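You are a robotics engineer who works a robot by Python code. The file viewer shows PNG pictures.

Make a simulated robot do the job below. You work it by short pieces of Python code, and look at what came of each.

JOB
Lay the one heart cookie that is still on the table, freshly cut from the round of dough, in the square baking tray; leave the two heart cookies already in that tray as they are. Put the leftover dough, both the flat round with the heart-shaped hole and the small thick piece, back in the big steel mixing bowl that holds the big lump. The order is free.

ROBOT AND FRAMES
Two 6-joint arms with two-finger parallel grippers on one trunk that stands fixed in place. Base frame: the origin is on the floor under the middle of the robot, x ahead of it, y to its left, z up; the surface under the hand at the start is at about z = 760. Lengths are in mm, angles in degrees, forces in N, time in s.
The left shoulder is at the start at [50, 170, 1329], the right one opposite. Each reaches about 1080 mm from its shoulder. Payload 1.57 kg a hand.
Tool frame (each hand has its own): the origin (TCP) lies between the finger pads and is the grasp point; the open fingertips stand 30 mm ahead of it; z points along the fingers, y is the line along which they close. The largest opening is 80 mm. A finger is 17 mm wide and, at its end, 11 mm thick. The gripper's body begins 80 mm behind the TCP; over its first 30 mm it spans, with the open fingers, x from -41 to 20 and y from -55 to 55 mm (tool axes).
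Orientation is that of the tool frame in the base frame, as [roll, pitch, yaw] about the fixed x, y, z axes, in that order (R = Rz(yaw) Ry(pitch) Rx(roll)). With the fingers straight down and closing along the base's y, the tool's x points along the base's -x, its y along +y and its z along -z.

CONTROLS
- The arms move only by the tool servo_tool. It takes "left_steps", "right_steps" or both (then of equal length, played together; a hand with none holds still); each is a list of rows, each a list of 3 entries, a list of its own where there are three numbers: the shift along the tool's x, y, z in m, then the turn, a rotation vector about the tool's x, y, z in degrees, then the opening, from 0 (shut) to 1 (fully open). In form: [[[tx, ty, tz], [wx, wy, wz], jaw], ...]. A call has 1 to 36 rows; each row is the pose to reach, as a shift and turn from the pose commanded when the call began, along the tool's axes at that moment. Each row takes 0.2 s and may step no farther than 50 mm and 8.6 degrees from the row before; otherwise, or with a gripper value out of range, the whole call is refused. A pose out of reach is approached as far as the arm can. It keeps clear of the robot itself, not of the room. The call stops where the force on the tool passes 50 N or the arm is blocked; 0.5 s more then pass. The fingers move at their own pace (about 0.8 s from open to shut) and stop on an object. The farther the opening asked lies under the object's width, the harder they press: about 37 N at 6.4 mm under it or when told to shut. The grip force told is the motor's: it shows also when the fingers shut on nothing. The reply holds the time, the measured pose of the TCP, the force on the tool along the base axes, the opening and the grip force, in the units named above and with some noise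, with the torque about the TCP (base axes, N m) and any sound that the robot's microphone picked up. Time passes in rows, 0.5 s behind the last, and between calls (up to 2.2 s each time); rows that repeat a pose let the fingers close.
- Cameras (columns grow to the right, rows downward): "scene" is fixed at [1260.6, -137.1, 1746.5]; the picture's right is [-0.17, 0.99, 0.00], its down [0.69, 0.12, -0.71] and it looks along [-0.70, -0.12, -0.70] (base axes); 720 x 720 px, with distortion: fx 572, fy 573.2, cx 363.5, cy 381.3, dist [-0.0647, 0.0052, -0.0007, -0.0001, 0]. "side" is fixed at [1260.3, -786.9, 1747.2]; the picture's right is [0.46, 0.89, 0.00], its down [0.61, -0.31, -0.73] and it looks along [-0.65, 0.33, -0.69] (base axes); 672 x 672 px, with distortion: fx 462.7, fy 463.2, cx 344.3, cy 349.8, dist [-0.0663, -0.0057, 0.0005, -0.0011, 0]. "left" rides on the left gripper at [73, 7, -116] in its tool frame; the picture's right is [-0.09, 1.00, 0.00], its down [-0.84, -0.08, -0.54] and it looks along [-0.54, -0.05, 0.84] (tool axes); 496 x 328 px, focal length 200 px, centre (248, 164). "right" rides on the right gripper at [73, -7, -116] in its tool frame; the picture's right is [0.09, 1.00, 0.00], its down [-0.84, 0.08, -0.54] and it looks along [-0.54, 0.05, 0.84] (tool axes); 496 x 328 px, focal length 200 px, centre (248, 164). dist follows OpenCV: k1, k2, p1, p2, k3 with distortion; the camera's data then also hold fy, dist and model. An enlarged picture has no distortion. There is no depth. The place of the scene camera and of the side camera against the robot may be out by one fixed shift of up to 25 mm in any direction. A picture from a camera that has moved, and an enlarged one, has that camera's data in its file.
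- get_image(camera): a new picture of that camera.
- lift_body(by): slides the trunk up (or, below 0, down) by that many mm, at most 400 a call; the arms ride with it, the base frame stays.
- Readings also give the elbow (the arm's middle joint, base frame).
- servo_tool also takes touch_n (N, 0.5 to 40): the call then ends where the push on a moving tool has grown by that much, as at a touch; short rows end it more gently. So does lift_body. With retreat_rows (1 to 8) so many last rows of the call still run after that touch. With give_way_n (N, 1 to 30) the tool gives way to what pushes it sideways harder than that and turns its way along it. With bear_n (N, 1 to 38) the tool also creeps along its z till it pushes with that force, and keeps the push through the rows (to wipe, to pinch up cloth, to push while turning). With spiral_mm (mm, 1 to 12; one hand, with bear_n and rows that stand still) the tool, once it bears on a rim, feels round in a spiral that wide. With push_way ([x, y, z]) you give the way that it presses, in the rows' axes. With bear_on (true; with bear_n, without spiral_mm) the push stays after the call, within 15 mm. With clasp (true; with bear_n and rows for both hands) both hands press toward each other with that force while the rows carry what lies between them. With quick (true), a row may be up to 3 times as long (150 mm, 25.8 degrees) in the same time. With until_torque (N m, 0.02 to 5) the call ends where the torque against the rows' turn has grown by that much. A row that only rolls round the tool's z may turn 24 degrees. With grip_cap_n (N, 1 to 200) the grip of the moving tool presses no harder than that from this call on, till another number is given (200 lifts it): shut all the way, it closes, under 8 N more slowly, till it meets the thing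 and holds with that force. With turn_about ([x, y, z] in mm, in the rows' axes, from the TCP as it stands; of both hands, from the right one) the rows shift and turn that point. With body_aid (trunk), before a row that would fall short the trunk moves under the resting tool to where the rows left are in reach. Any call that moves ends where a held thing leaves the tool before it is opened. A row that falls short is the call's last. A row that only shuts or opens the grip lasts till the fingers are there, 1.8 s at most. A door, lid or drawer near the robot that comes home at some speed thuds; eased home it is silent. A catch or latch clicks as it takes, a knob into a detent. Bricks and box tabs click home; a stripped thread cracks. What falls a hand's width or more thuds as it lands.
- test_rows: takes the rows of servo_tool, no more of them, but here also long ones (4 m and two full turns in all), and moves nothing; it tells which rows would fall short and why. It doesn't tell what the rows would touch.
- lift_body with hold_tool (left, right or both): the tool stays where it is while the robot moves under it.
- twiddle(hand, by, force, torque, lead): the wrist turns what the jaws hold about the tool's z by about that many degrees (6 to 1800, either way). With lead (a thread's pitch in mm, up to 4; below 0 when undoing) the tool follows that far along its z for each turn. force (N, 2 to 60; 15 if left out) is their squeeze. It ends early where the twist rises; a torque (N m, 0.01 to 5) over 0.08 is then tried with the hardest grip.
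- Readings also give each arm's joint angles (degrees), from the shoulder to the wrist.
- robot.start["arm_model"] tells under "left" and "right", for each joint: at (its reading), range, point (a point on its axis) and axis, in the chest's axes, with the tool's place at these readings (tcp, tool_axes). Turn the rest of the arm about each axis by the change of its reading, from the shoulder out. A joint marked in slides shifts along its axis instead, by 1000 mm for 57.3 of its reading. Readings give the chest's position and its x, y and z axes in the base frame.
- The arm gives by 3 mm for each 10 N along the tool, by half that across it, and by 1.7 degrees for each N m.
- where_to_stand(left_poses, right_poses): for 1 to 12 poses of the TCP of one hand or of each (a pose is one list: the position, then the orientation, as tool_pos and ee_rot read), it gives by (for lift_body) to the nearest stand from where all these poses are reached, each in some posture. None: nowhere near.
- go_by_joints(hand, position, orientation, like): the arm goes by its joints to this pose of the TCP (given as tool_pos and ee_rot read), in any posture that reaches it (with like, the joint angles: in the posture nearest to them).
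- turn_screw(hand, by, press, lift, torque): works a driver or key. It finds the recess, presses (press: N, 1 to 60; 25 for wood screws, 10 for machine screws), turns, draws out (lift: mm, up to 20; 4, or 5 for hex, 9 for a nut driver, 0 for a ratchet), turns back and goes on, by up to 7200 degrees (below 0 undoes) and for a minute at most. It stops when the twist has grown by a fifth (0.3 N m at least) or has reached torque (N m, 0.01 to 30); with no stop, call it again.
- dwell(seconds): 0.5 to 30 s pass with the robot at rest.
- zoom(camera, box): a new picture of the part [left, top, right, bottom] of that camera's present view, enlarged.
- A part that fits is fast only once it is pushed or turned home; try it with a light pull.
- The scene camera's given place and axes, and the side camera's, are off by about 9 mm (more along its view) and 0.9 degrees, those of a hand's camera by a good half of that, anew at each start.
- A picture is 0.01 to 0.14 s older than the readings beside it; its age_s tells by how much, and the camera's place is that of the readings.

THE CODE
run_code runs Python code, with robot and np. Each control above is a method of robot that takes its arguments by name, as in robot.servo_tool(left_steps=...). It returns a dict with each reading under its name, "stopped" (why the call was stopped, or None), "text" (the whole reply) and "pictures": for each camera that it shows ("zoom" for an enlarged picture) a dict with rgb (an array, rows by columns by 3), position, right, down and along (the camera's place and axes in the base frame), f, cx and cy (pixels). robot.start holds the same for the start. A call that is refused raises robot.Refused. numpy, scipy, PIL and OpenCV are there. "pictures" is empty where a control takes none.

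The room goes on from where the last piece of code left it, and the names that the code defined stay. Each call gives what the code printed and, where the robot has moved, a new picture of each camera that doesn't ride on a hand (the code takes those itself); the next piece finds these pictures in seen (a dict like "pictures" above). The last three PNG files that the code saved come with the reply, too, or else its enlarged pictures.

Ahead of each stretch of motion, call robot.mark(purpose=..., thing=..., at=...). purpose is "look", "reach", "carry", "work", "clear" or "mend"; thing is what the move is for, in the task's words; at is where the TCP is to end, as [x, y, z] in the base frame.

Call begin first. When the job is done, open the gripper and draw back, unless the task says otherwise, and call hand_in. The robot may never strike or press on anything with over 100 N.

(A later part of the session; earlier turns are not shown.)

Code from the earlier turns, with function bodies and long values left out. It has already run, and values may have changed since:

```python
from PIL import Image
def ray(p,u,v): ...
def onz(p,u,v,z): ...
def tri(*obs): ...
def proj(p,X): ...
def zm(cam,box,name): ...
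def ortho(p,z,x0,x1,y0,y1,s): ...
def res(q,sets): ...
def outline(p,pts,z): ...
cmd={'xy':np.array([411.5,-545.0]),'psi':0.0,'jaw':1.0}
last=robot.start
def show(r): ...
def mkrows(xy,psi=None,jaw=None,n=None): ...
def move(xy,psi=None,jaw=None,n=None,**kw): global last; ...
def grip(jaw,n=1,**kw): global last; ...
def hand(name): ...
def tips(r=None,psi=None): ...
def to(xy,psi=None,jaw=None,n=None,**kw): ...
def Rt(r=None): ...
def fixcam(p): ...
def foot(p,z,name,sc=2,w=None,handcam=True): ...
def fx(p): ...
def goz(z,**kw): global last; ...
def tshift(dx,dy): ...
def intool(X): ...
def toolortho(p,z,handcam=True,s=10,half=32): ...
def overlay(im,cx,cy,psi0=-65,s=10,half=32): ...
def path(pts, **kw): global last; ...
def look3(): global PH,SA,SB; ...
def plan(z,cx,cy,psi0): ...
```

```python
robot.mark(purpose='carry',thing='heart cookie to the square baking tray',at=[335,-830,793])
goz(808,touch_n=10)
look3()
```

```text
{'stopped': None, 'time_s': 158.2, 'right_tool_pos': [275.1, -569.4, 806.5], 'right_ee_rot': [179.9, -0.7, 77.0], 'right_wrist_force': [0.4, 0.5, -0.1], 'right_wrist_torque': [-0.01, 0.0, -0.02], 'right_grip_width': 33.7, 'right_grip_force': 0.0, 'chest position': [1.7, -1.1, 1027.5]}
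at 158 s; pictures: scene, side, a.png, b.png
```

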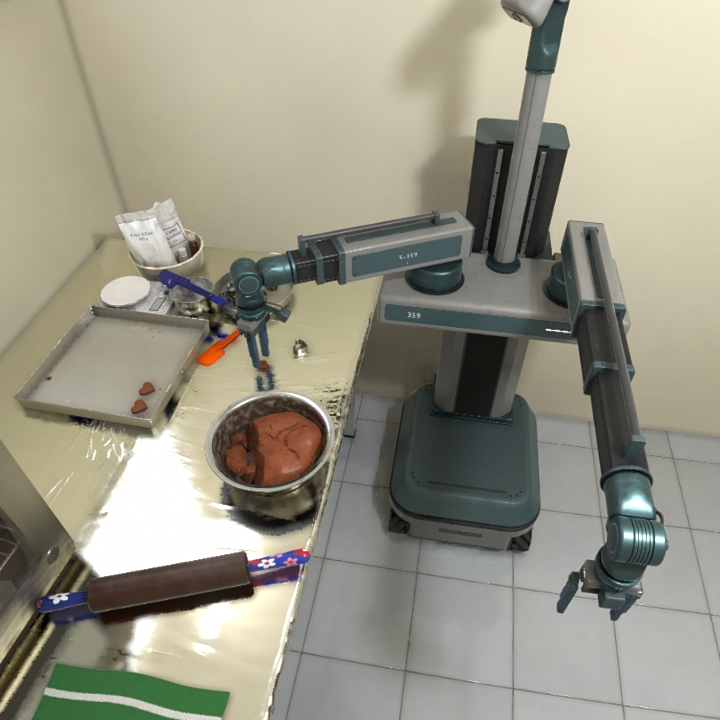

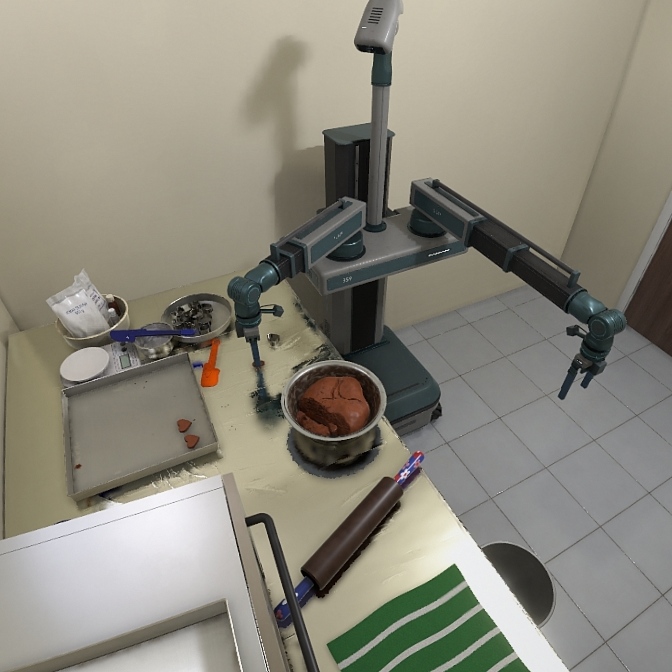

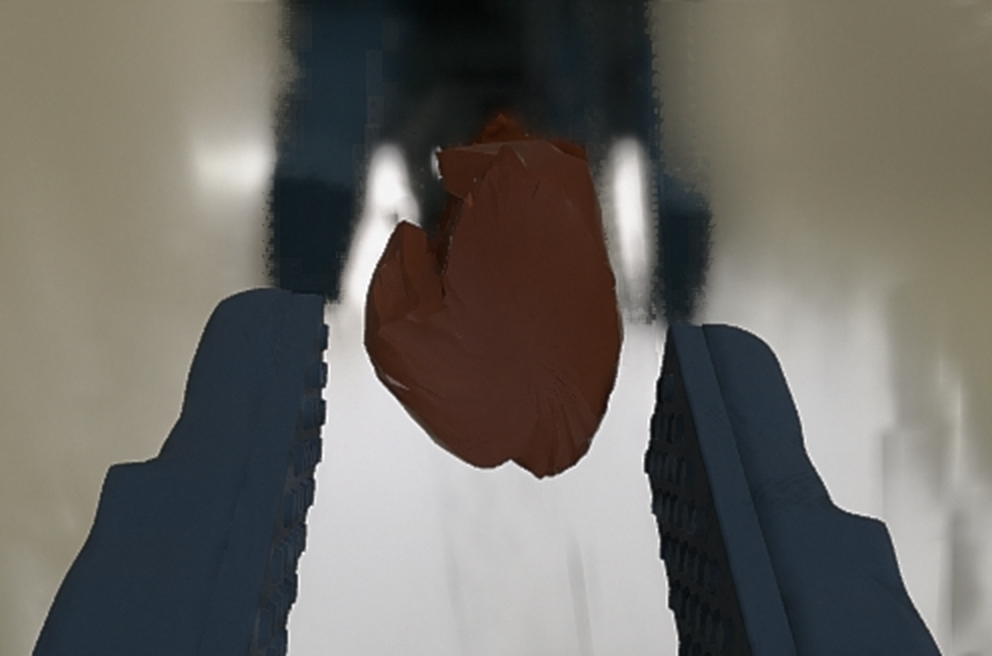

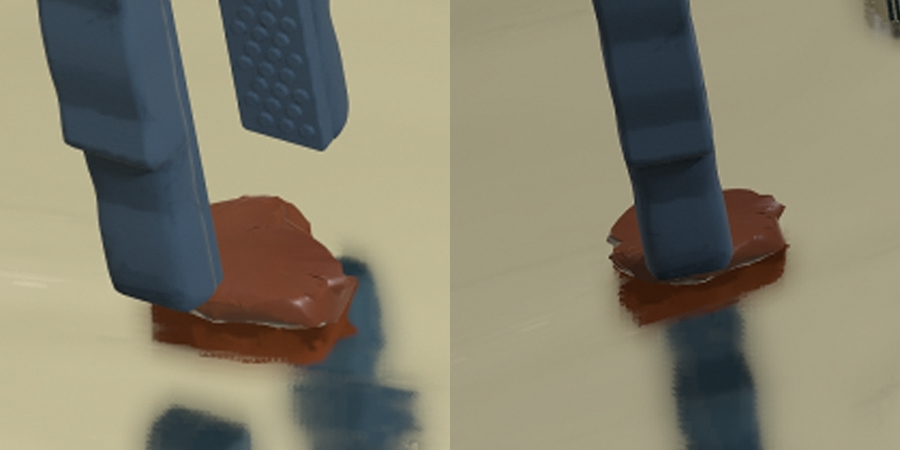

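```python
def zest(): return 0.5*(last['right_tool_pos'][2]+last['chest position'][2]-220.6)
cmd['z']=807.0
robot.mark(purpose='mend',thing='heart cookie: spread its lobes',at=[276,-563,796])
move(tshift(5.5,-2),jaw=6/80,n=2)
goz(795.7,touch_n=6)
grip(13/80,n=1)
look3()
```

```text
{'stopped': None, 'time_s': 159.1, 'right_tool_pos': [273.6, -564.4, 807.1], 'right_ee_rot': [179.9, -0.3, 77.0], 'right_wrist_force': [-0.5, 0.5, 0.0], 'right_wrist_torque': [-0.01, -0.01, 0.02], 'right_grip_width': 5.4, 'right_grip_force': 0.1, 'chest position': [1.7, -1.1, 1027.5]}
{'stopped': None, 'time_s': 160.5, 'right_tool_pos': [275.1, -563.7, 795.8], 'right_ee_rot': [179.9, -0.3, 77.0], 'right_wrist_force': [-0.2, -0.4, 1.5], 'right_wrist_torque': [0.01, 0.01, -0.02], 'right_grip_width': 5.4, 'right_grip_force': 0.2, 'chest position': [1.7, -0.9, 1016.8]}
{'stopped': None, 'time_s': 161.3, 'right_tool_pos': [274.6, -563.9, 795.8], 'right_ee_rot': [179.9, -0.3, 77.0], 'right_wrist_force': [-0.1, 0.5, 0.4], 'right_wrist_torque': [0.0, -0.01, 0.01], 'right_grip_width': 13.0, 'right_grip_force': 0.1, 'chest position': [1.7, -1.0, 1016.8]}
at 161 s; pictures: scene, side, a.png, b.png
```

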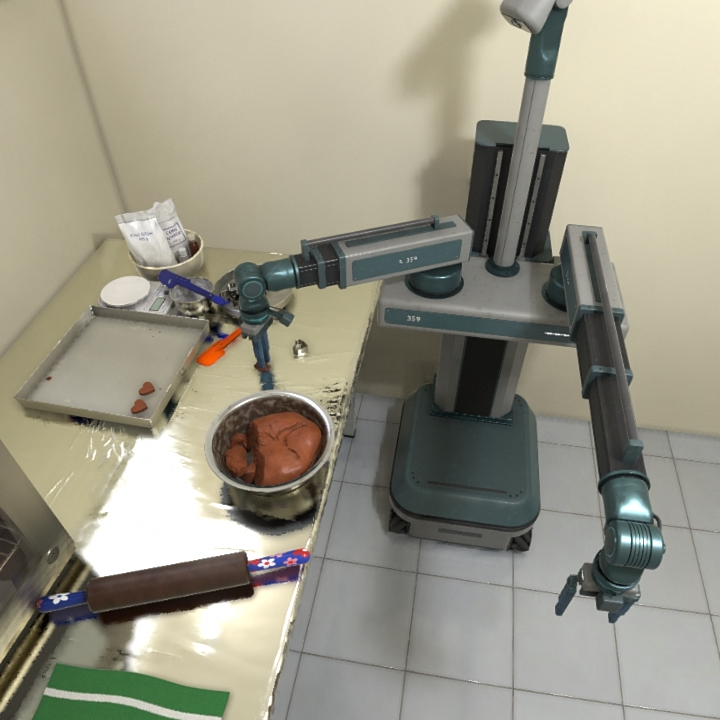

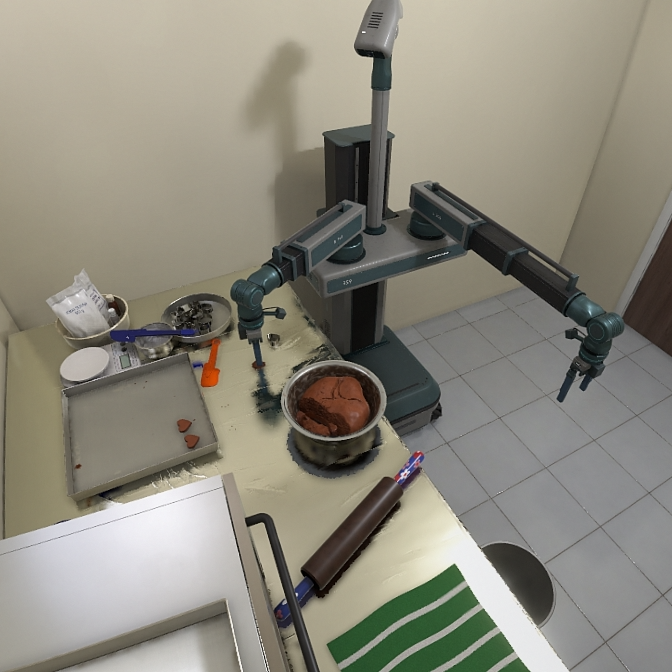

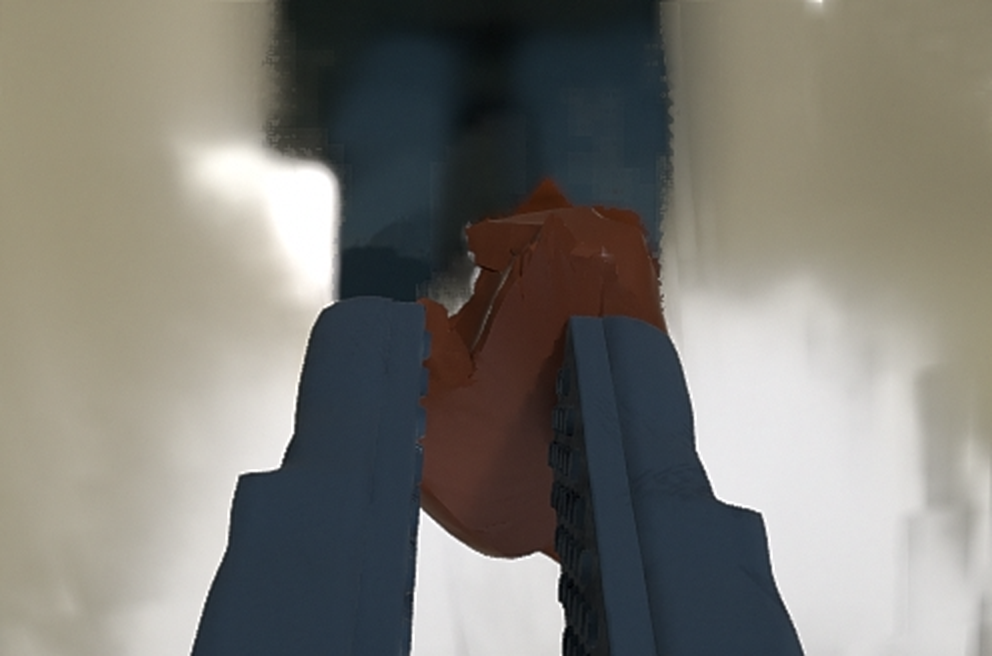

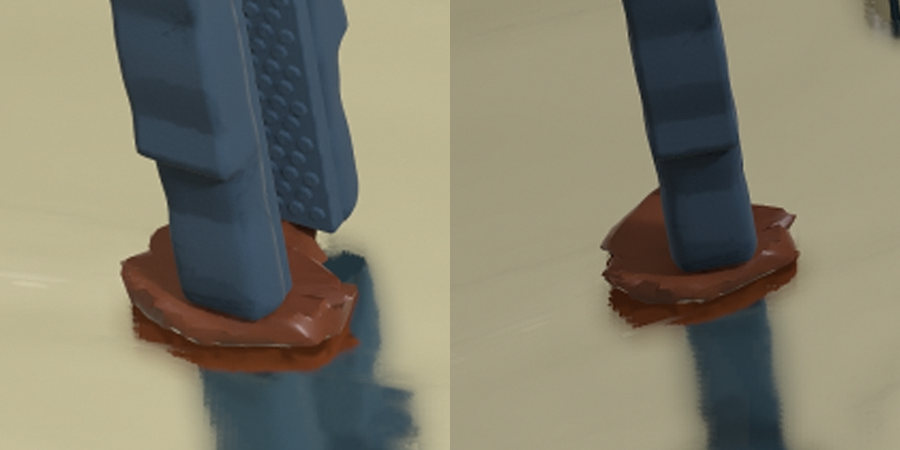

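```python
robot.mark(purpose='reach',thing='heart cookie',at=[275,-566,791])
goz(812)
move(tshift(-2,1),psi=-30,jaw=56/80)
look3();plan(765,0,0,109.3)
```

```text
{'stopped': None, 'time_s': 162.0, 'right_tool_pos': [274.2, -564.8, 814.6], 'right_ee_rot': [179.9, -0.3, 77.0], 'right_wrist_force': [0.3, 0.0, 0.7], 'right_wrist_torque': [0.01, 0.03, -0.01], 'right_grip_width': 13.0, 'right_grip_force': 0.1, 'chest position': [0.9, -0.2, 1033.3]}
{'stopped': None, 'time_s': 165.0, 'right_tool_pos': [273.5, -567.4, 812.1], 'right_ee_rot': [179.6, 0.0, 150.1], 'right_wrist_force': [0.5, -0.2, -0.7], 'right_wrist_torque': [0.0, -0.02, -0.01], 'right_grip_width': 56.1, 'right_grip_force': 0.2, 'chest position': [0.9, -0.2, 1033.6]}
at 165 s; pictures: scene, side, a.png, b.png, c.png
```

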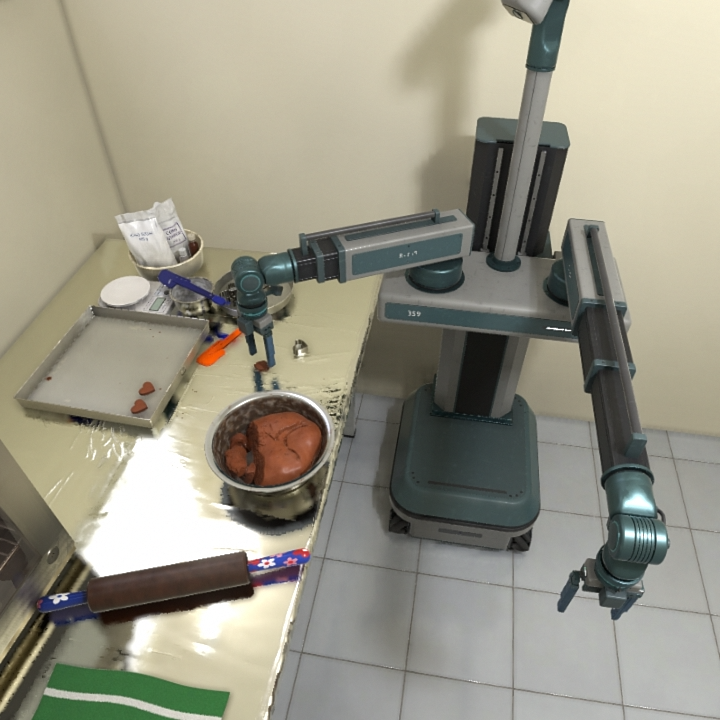

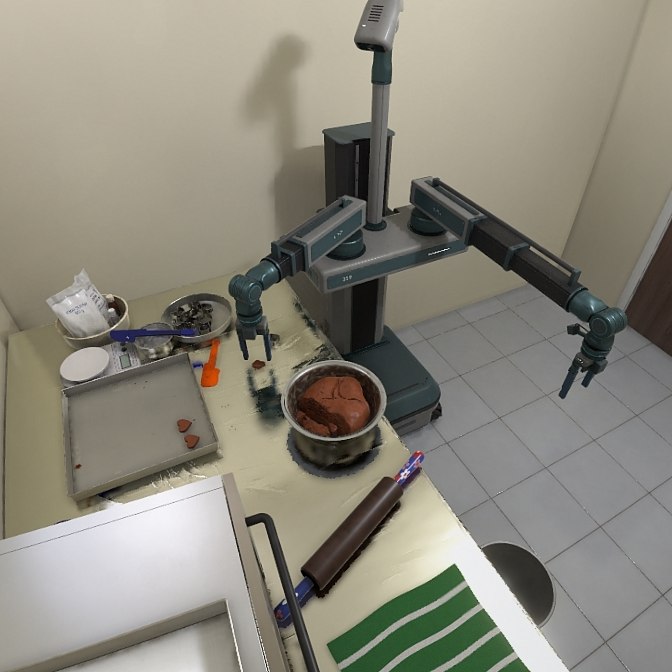

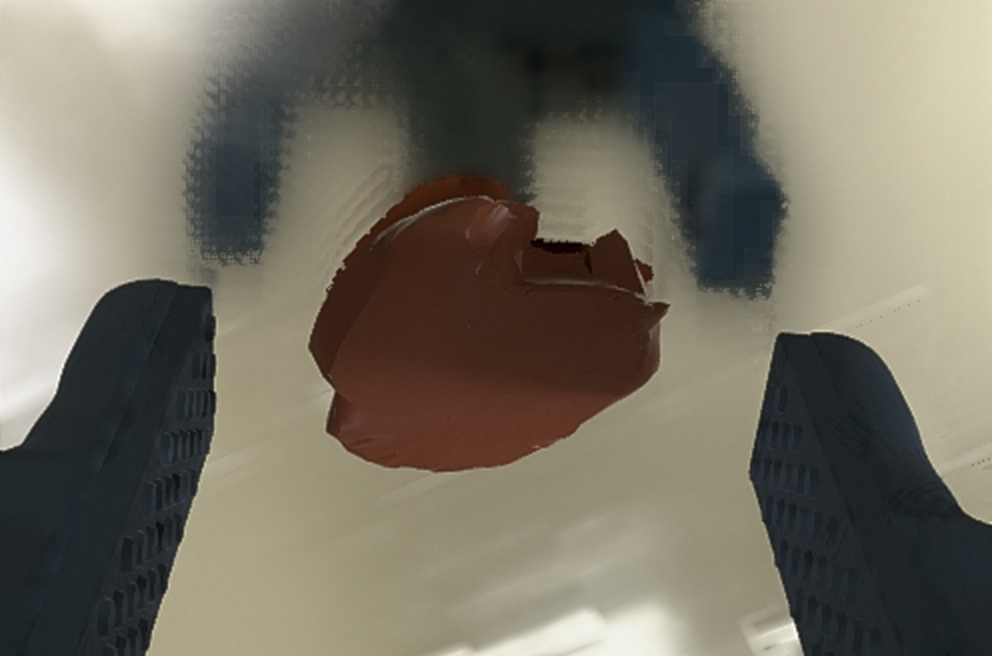

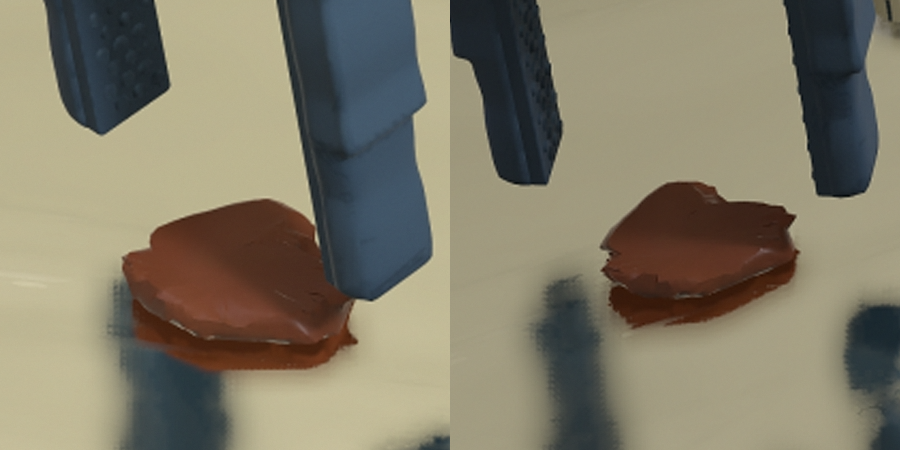

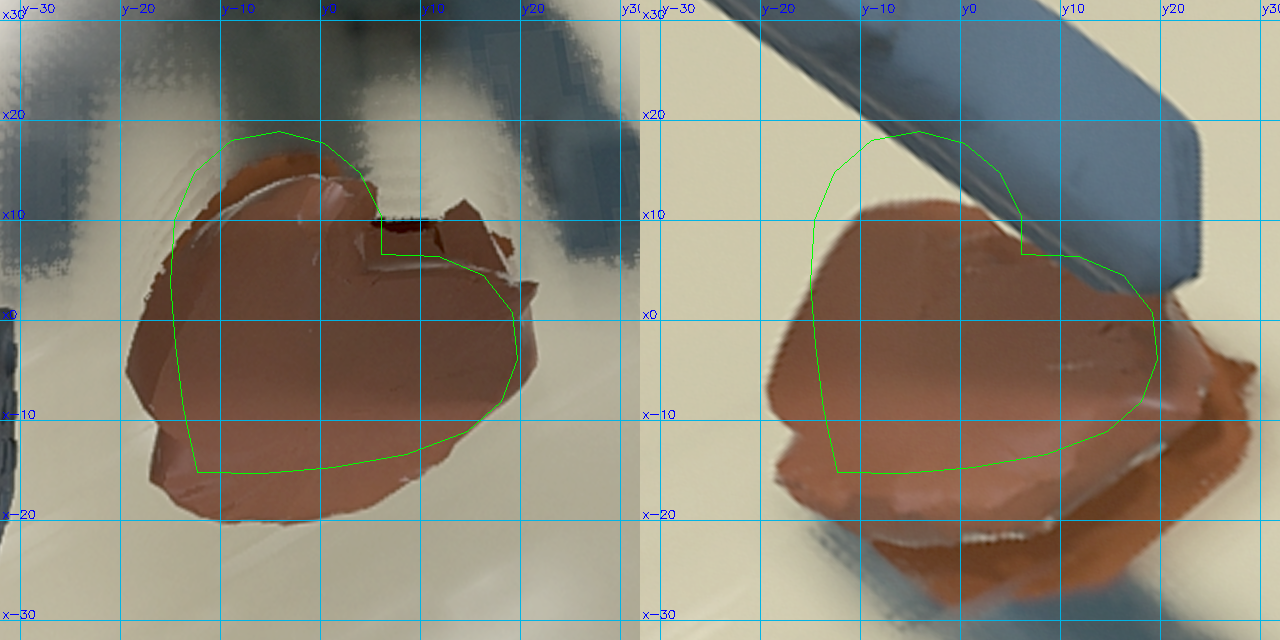

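```python
move(tshift(-4,1.3),n=2)
cmd['z']=812.5
goz(790.9,touch_n=2)
if last['stopped']: cmd['xy']=np.array(last['right_tool_pos'][:2])
grip(35.5/80,n=1,grip_cap_n=5)
look3();plan(765,0,-1,109.3)
```

```text
{'stopped': None, 'time_s': 165.8, 'right_tool_pos': [279.5, -568.5, 812.5], 'right_ee_rot': [179.6, 0.0, 150.1], 'right_wrist_force': [-0.5, -0.4, 1.0], 'right_wrist_torque': [0.01, -0.03, 0.0], 'right_grip_width': 56.1, 'right_grip_force': 0.1, 'chest position': [0.9, -0.2, 1033.6]}
{'stopped': None, 'time_s': 167.6, 'right_tool_pos': [278.9, -568.2, 792.9], 'right_ee_rot': [179.6, 0.0, 150.1], 'right_wrist_force': [-0.4, -1.0, 0.3], 'right_wrist_torque': [0.0, -0.04, -0.02], 'right_grip_width': 56.1, 'right_grip_force': 0.1, 'chest position': [1.1, -1.1, 1012.8]}
{'stopped': None, 'time_s': 169.6, 'right_tool_pos': [278.9, -566.9, 793.0], 'right_ee_rot': [179.5, 0.2, 150.0], 'right_wrist_force': [0.1, -0.1, -0.2], 'right_wrist_torque': [0.0, -0.01, 0.0], 'right_grip_width': 35.2, 'right_grip_force': 0.5, 'chest position': [1.2, -1.1, 1012.8]}
at 170 s; pictures: scene, side, a.png, b.png, c.png
```

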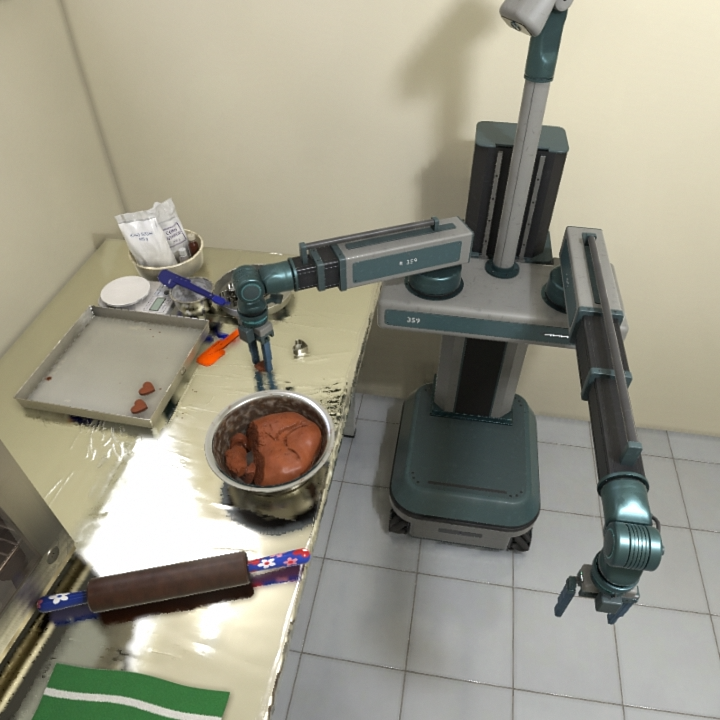

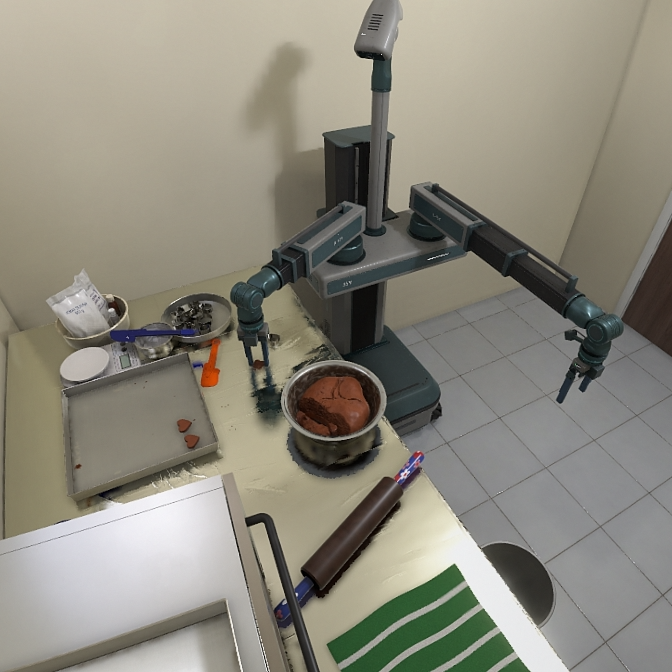

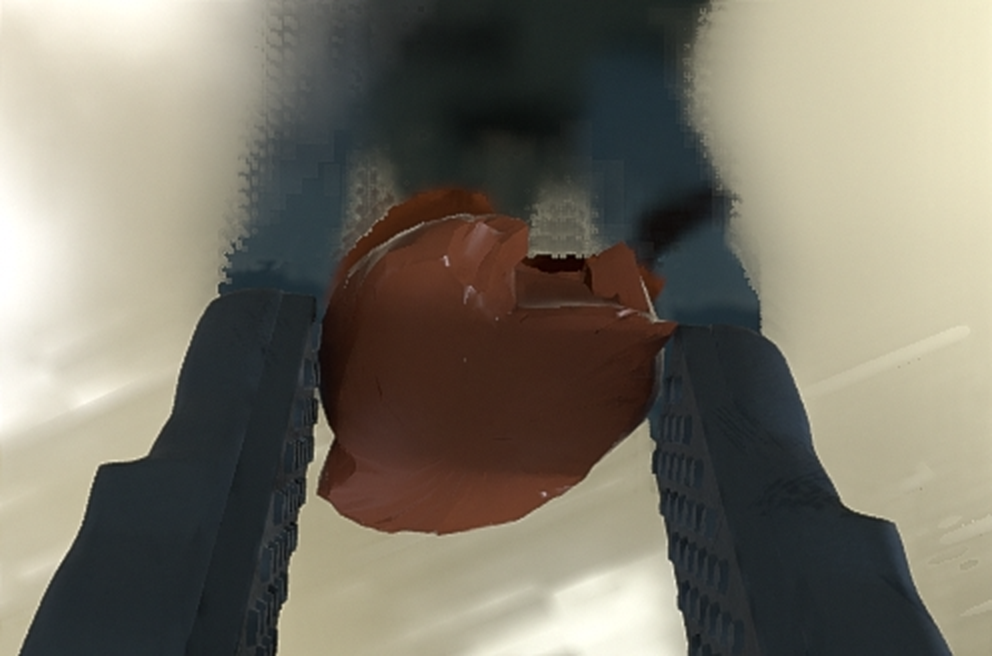

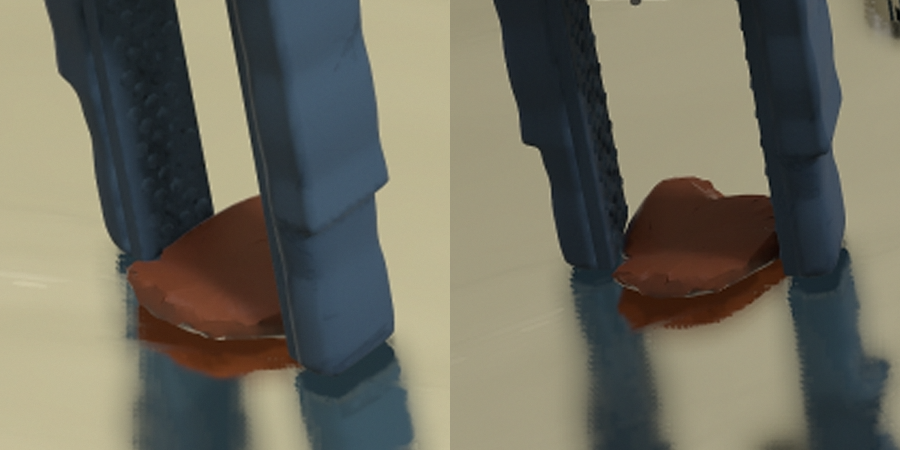

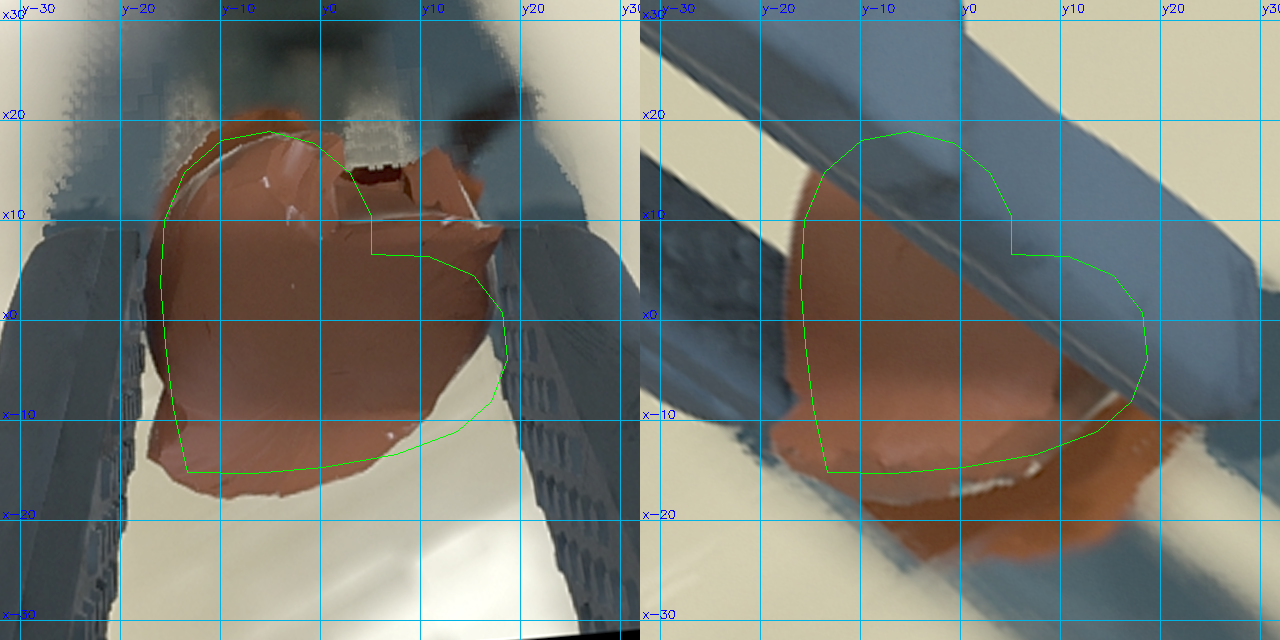

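```python
cmd['z']=792.5
robot.mark(purpose='carry',thing='heart cookie to the square baking tray',at=[335,-830,793])
goz(812,touch_n=10)
look3()
```

```text
{'stopped': None, 'time_s': 171.6, 'right_tool_pos': [279.3, -567.2, 810.8], 'right_ee_rot': [179.5, 0.2, 150.0], 'right_wrist_force': [0.4, -0.5, -0.7], 'right_wrist_torque': [0.01, -0.01, 0.02], 'right_grip_width': 35.2, 'right_grip_force': 0.1, 'chest position': [0.9, -1.2, 1031.2]}
at 172 s; pictures: scene, side, a.png, b.png
```

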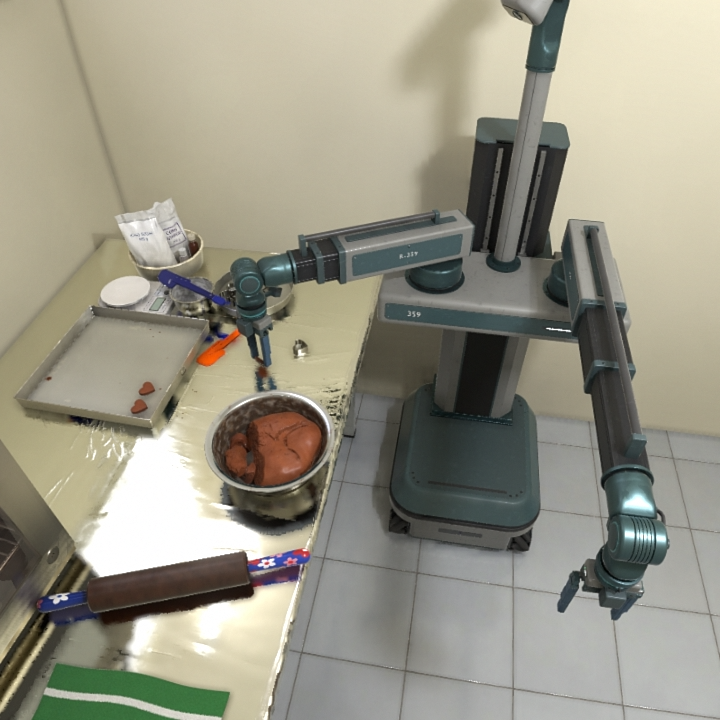

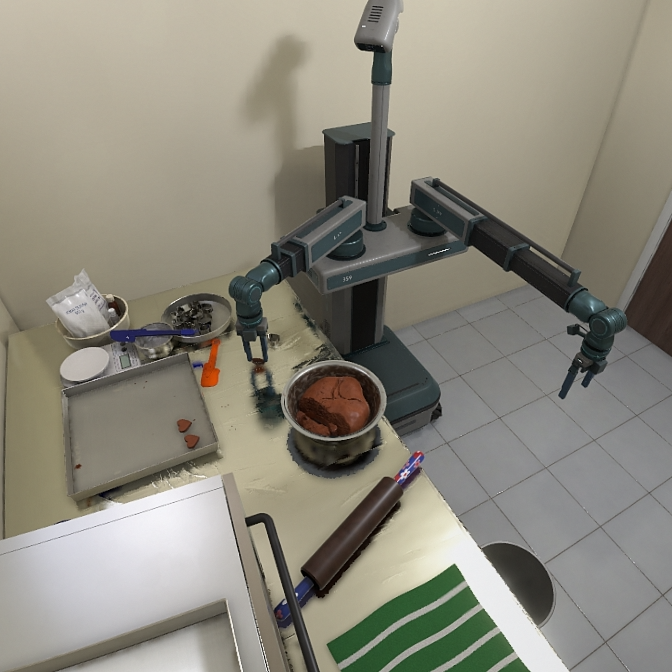

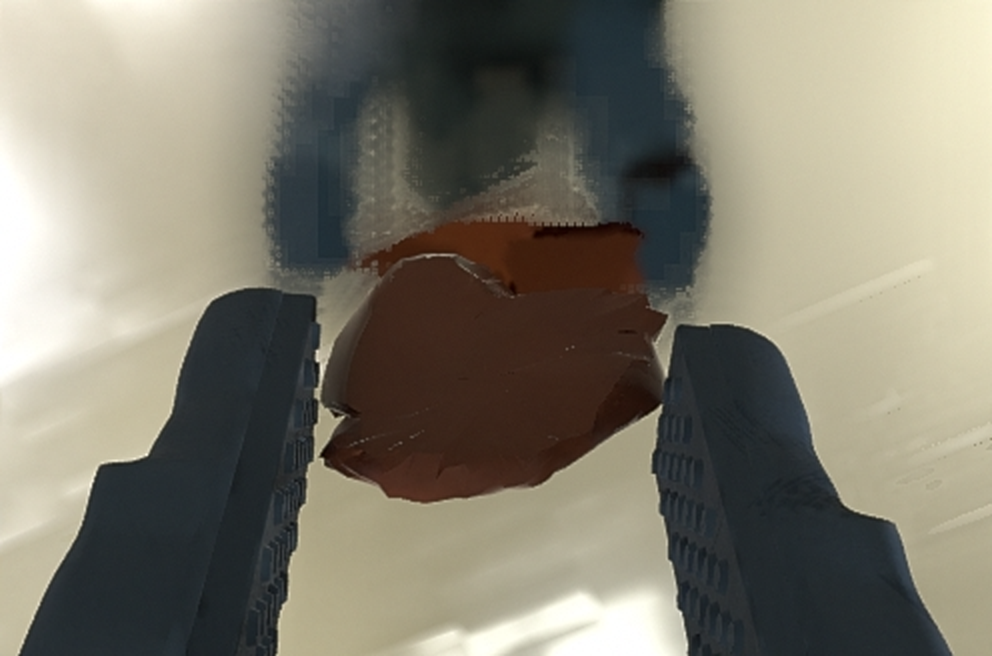

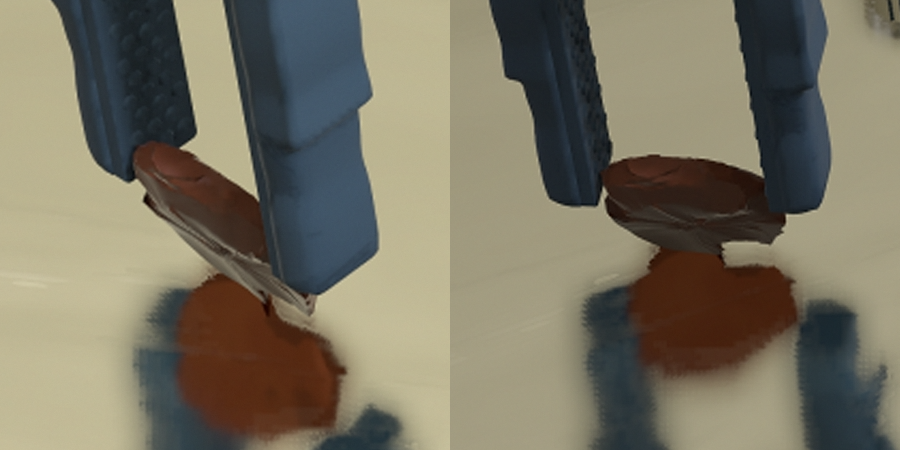

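```python
cmd['z']=811.0
robot.mark(purpose='mend',thing='heart cookie, tilted in the grip: lay it back and grip anew',at=[285,-571,791])
goz(803,touch_n=3)
move(tshift(-7,0),n=3)
goz(791,touch_n=2)
look3();plan(765,2,-1,109.3)
```

```text
{'stopped': None, 'time_s': 172.9, 'right_tool_pos': [279.0, -567.8, 802.1], 'right_ee_rot': [179.5, 0.2, 150.0], 'right_wrist_force': [0.0, -0.5, -0.1], 'right_wrist_torque': [0.04, 0.0, 0.0], 'right_grip_width': 35.2, 'right_grip_force': 0.1, 'chest position': [1.1, -0.4, 1023.9]}
{'stopped': None, 'time_s': 173.8, 'right_tool_pos': [284.7, -569.6, 802.5], 'right_ee_rot': [179.5, 0.2, 150.0], 'right_wrist_force': [0.4, -0.6, 0.2], 'right_wrist_torque': [0.02, 0.0, 0.03], 'right_grip_width': 35.2, 'right_grip_force': 0.1, 'chest position': [1.1, -0.4, 1024.0]}
{'stopped': 'the force on the tool changed by as much as was asked; the commanded pose is now the measured one', 'time_s': 175.6, 'right_tool_pos': [285.1, -570.2, 790.6], 'right_ee_rot': [179.7, 0.1, 149.9], 'right_wrist_force': [-0.6, 0.5, 2.0], 'right_wrist_torque': [-0.03, 0.04, 0.0], 'right_grip_width': 35.2, 'right_grip_force': 0.7, 'chest position': [0.6, -1.3, 1011.2]}
at 176 s; pictures: scene, side, a.png, b.png, c.png
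```

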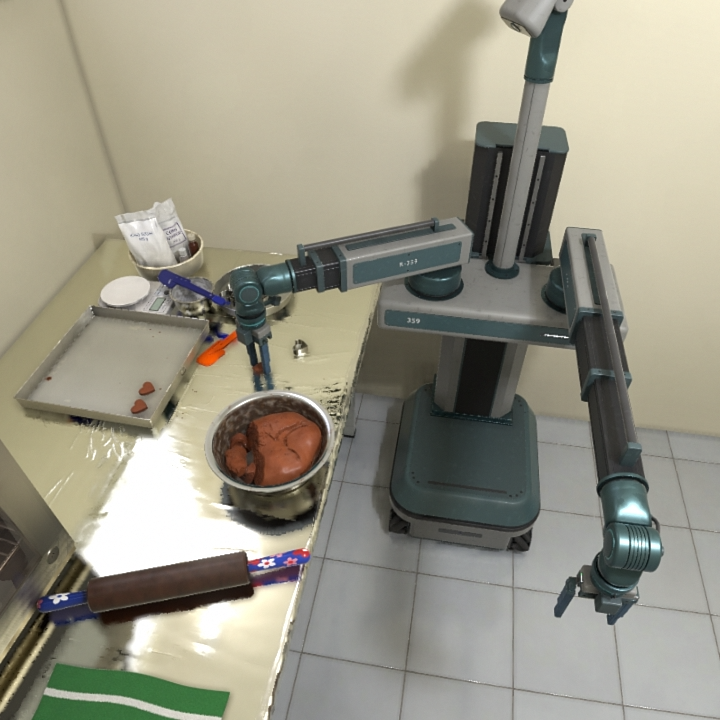

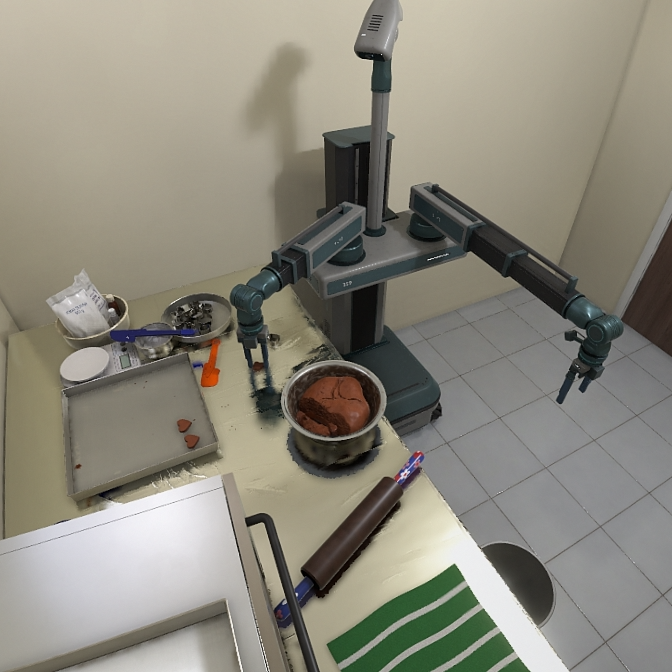

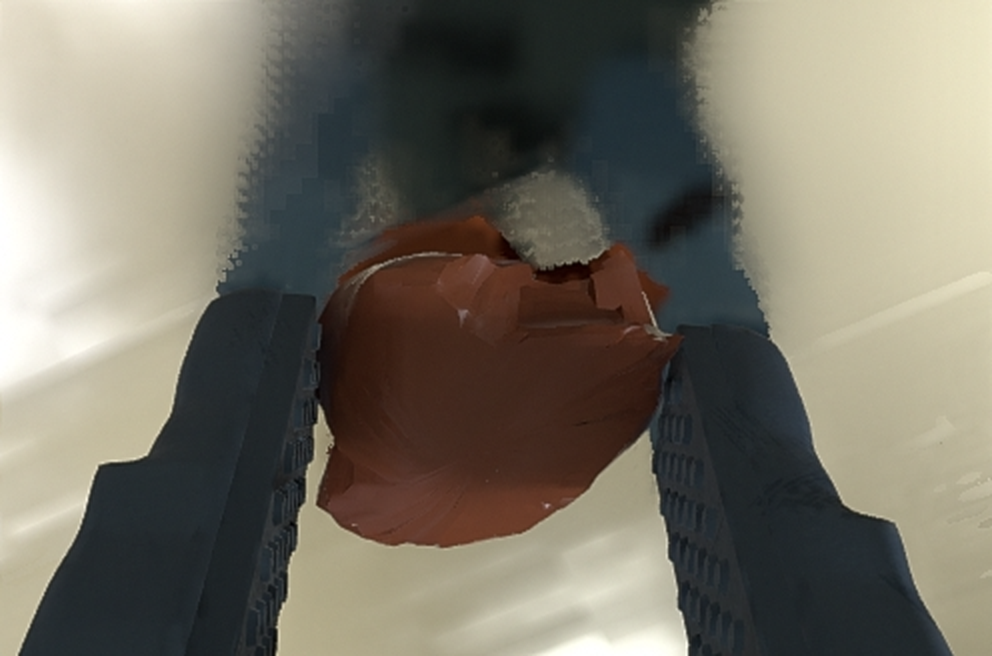

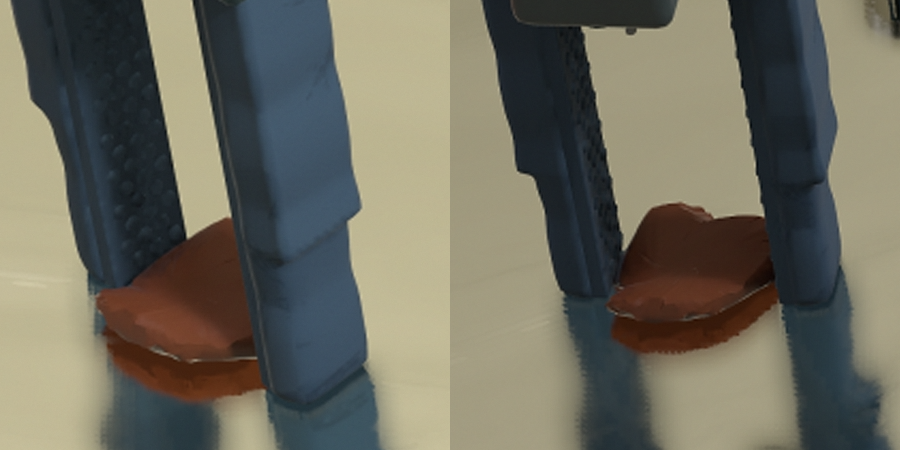

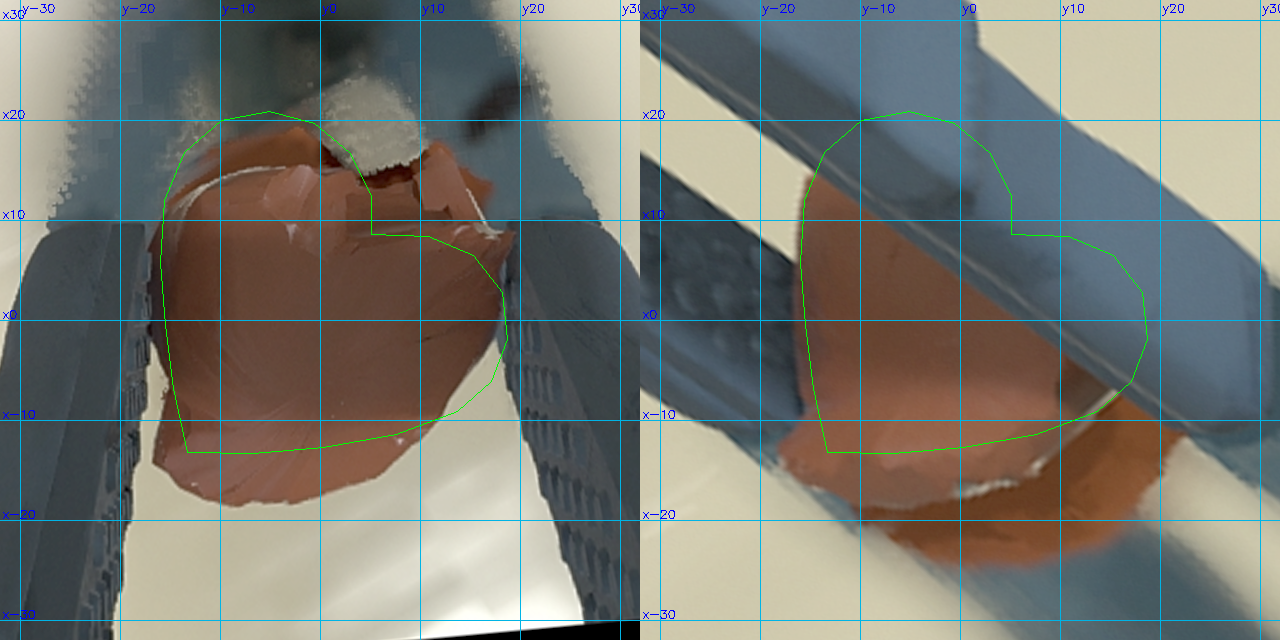

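```python
cmd['xy']=np.array(last['right_tool_pos'][:2]);cmd['psi']=-30.1;cmd['z']=790.2
grip(32/80,n=1,grip_cap_n=5)
robot.mark(purpose='carry',thing='heart cookie to the square baking tray',at=[335,-830,793])
goz(812,touch_n=10)
look3()
```

```text
{'stopped': None, 'time_s': 177.0, 'right_tool_pos': [285.3, -570.6, 790.5], 'right_ee_rot': [179.7, 0.1, 150.0], 'right_wrist_force': [-0.8, -0.2, 0.1], 'right_wrist_torque': [0.01, 0.04, -0.02], 'right_grip_width': 31.8, 'right_grip_force': 0.0, 'chest position': [0.7, -1.4, 1011.1]}
{'stopped': None, 'time_s': 178.8, 'right_tool_pos': [284.5, -569.6, 811.7], 'right_ee_rot': [179.7, 0.1, 150.0], 'right_wrist_force': [-1.2, 0.4, 1.2], 'right_wrist_torque': [0.02, 0.04, 0.02], 'right_grip_width': 31.8, 'right_grip_force': 0.0, 'chest position': [0.9, -1.2, 1033.4]}
at 179 s; pictures: scene, side, a.png, b.png
```

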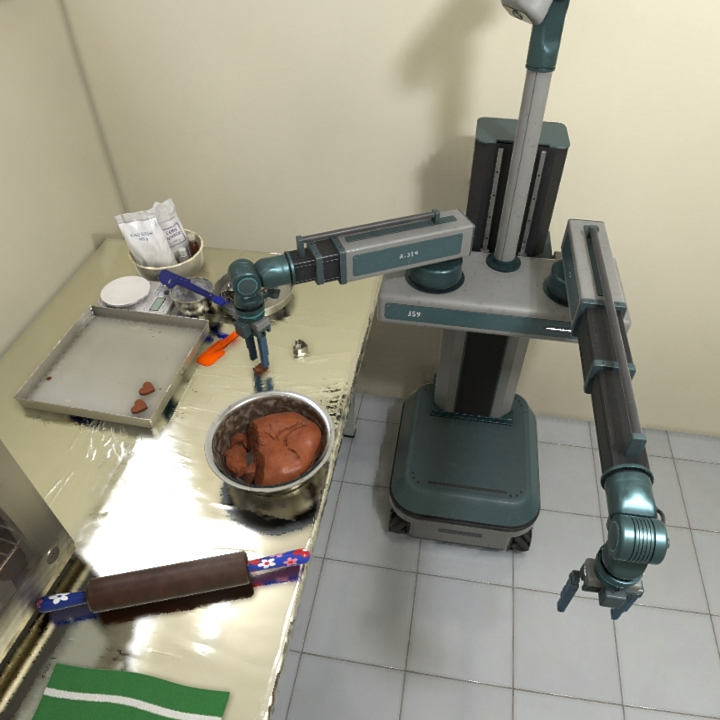

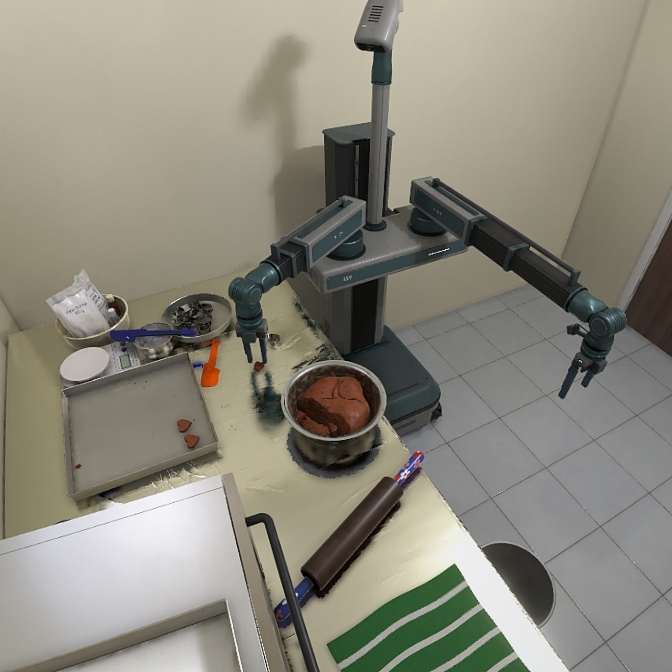

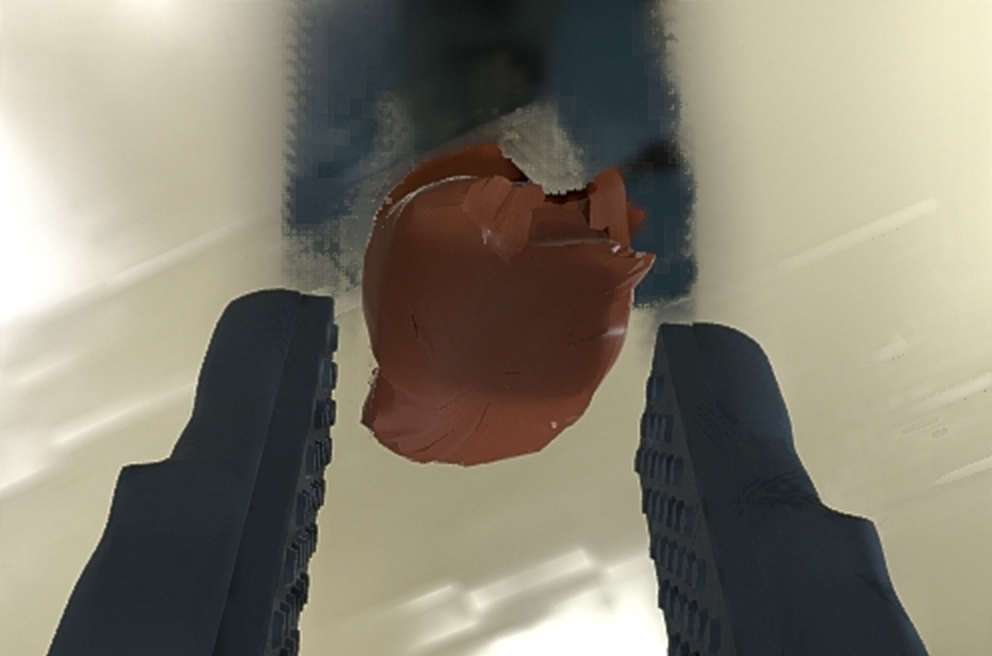

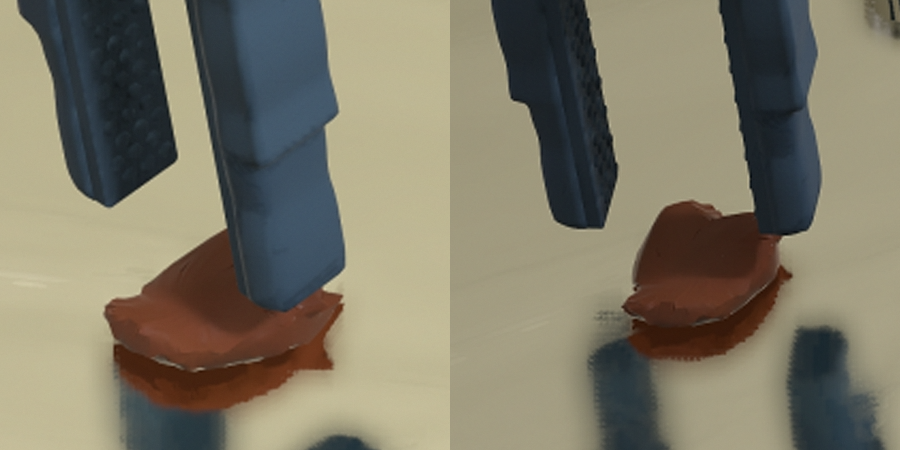

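```python
Image.fromarray(np.hstack([overlay(toolortho(PH,766),-1,-1,109.3),overlay(toolortho(SB,766,False),-1,-1,109.3)])).save('c.png')
```

```text
at 179 s; pictures: c.png
```

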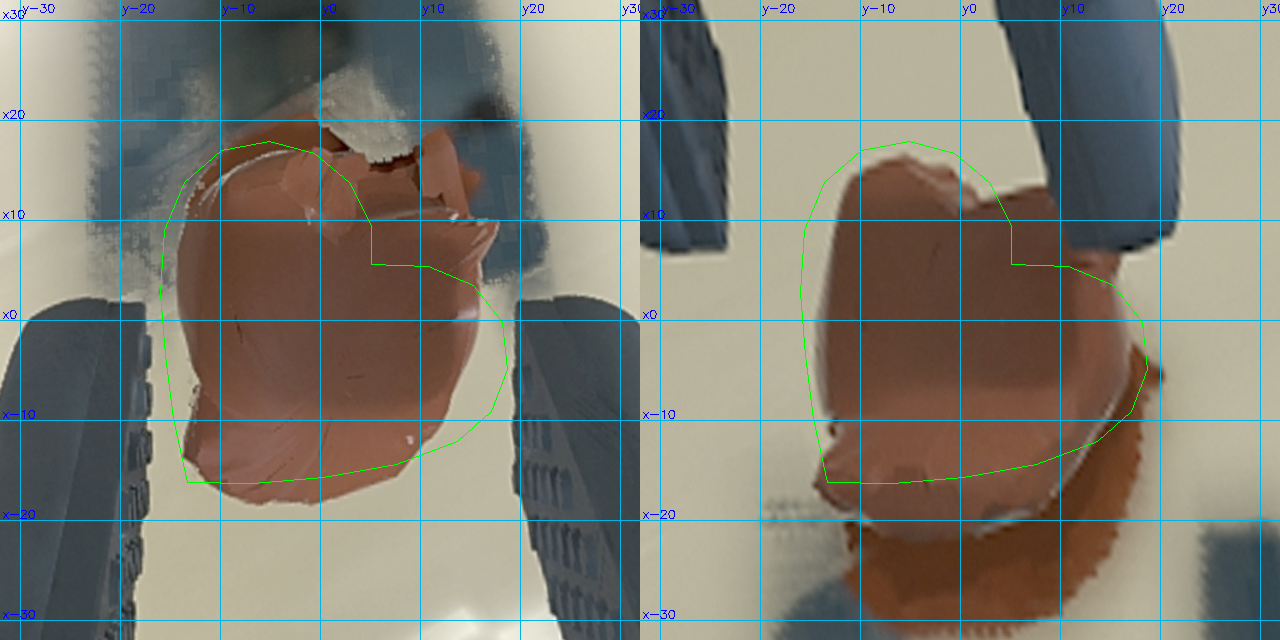

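```python
robot.mark(purpose='mend',thing='heart cookie: grip anew',at=[290,-563,791])
move(tshift(-1.5,8),psi=60,jaw=58/80)
cmd['z']=812.2
goz(790.6,touch_n=2)
if last['stopped']: cmd['xy']=np.array(last['right_tool_pos'][:2])
look3();plan(765,8,0,109.3+90)
```

```text
{'stopped': None, 'time_s': 182.5, 'right_tool_pos': [289.6, -563.8, 811.0], 'right_ee_rot': [-180.0, 0.3, -120.1], 'right_wrist_force': [-0.5, 0.5, 0.5], 'right_wrist_torque': [0.02, 0.01, -0.01], 'right_grip_width': 57.7, 'right_grip_force': 0.1, 'chest position': [0.9, -1.2, 1033.1]}
{'stopped': None, 'time_s': 184.6, 'right_tool_pos': [289.8, -563.8, 791.1], 'right_ee_rot': [-180.0, 0.3, -120.1], 'right_wrist_force': [-0.2, 0.0, -1.3], 'right_wrist_torque': [-0.02, 0.0, 0.03], 'right_grip_width': 57.7, 'right_grip_force': 0.0, 'chest position': [1.5, -1.7, 1011.7]}
at 185 s; pictures: scene, side, a.png, b.png, c.png
```

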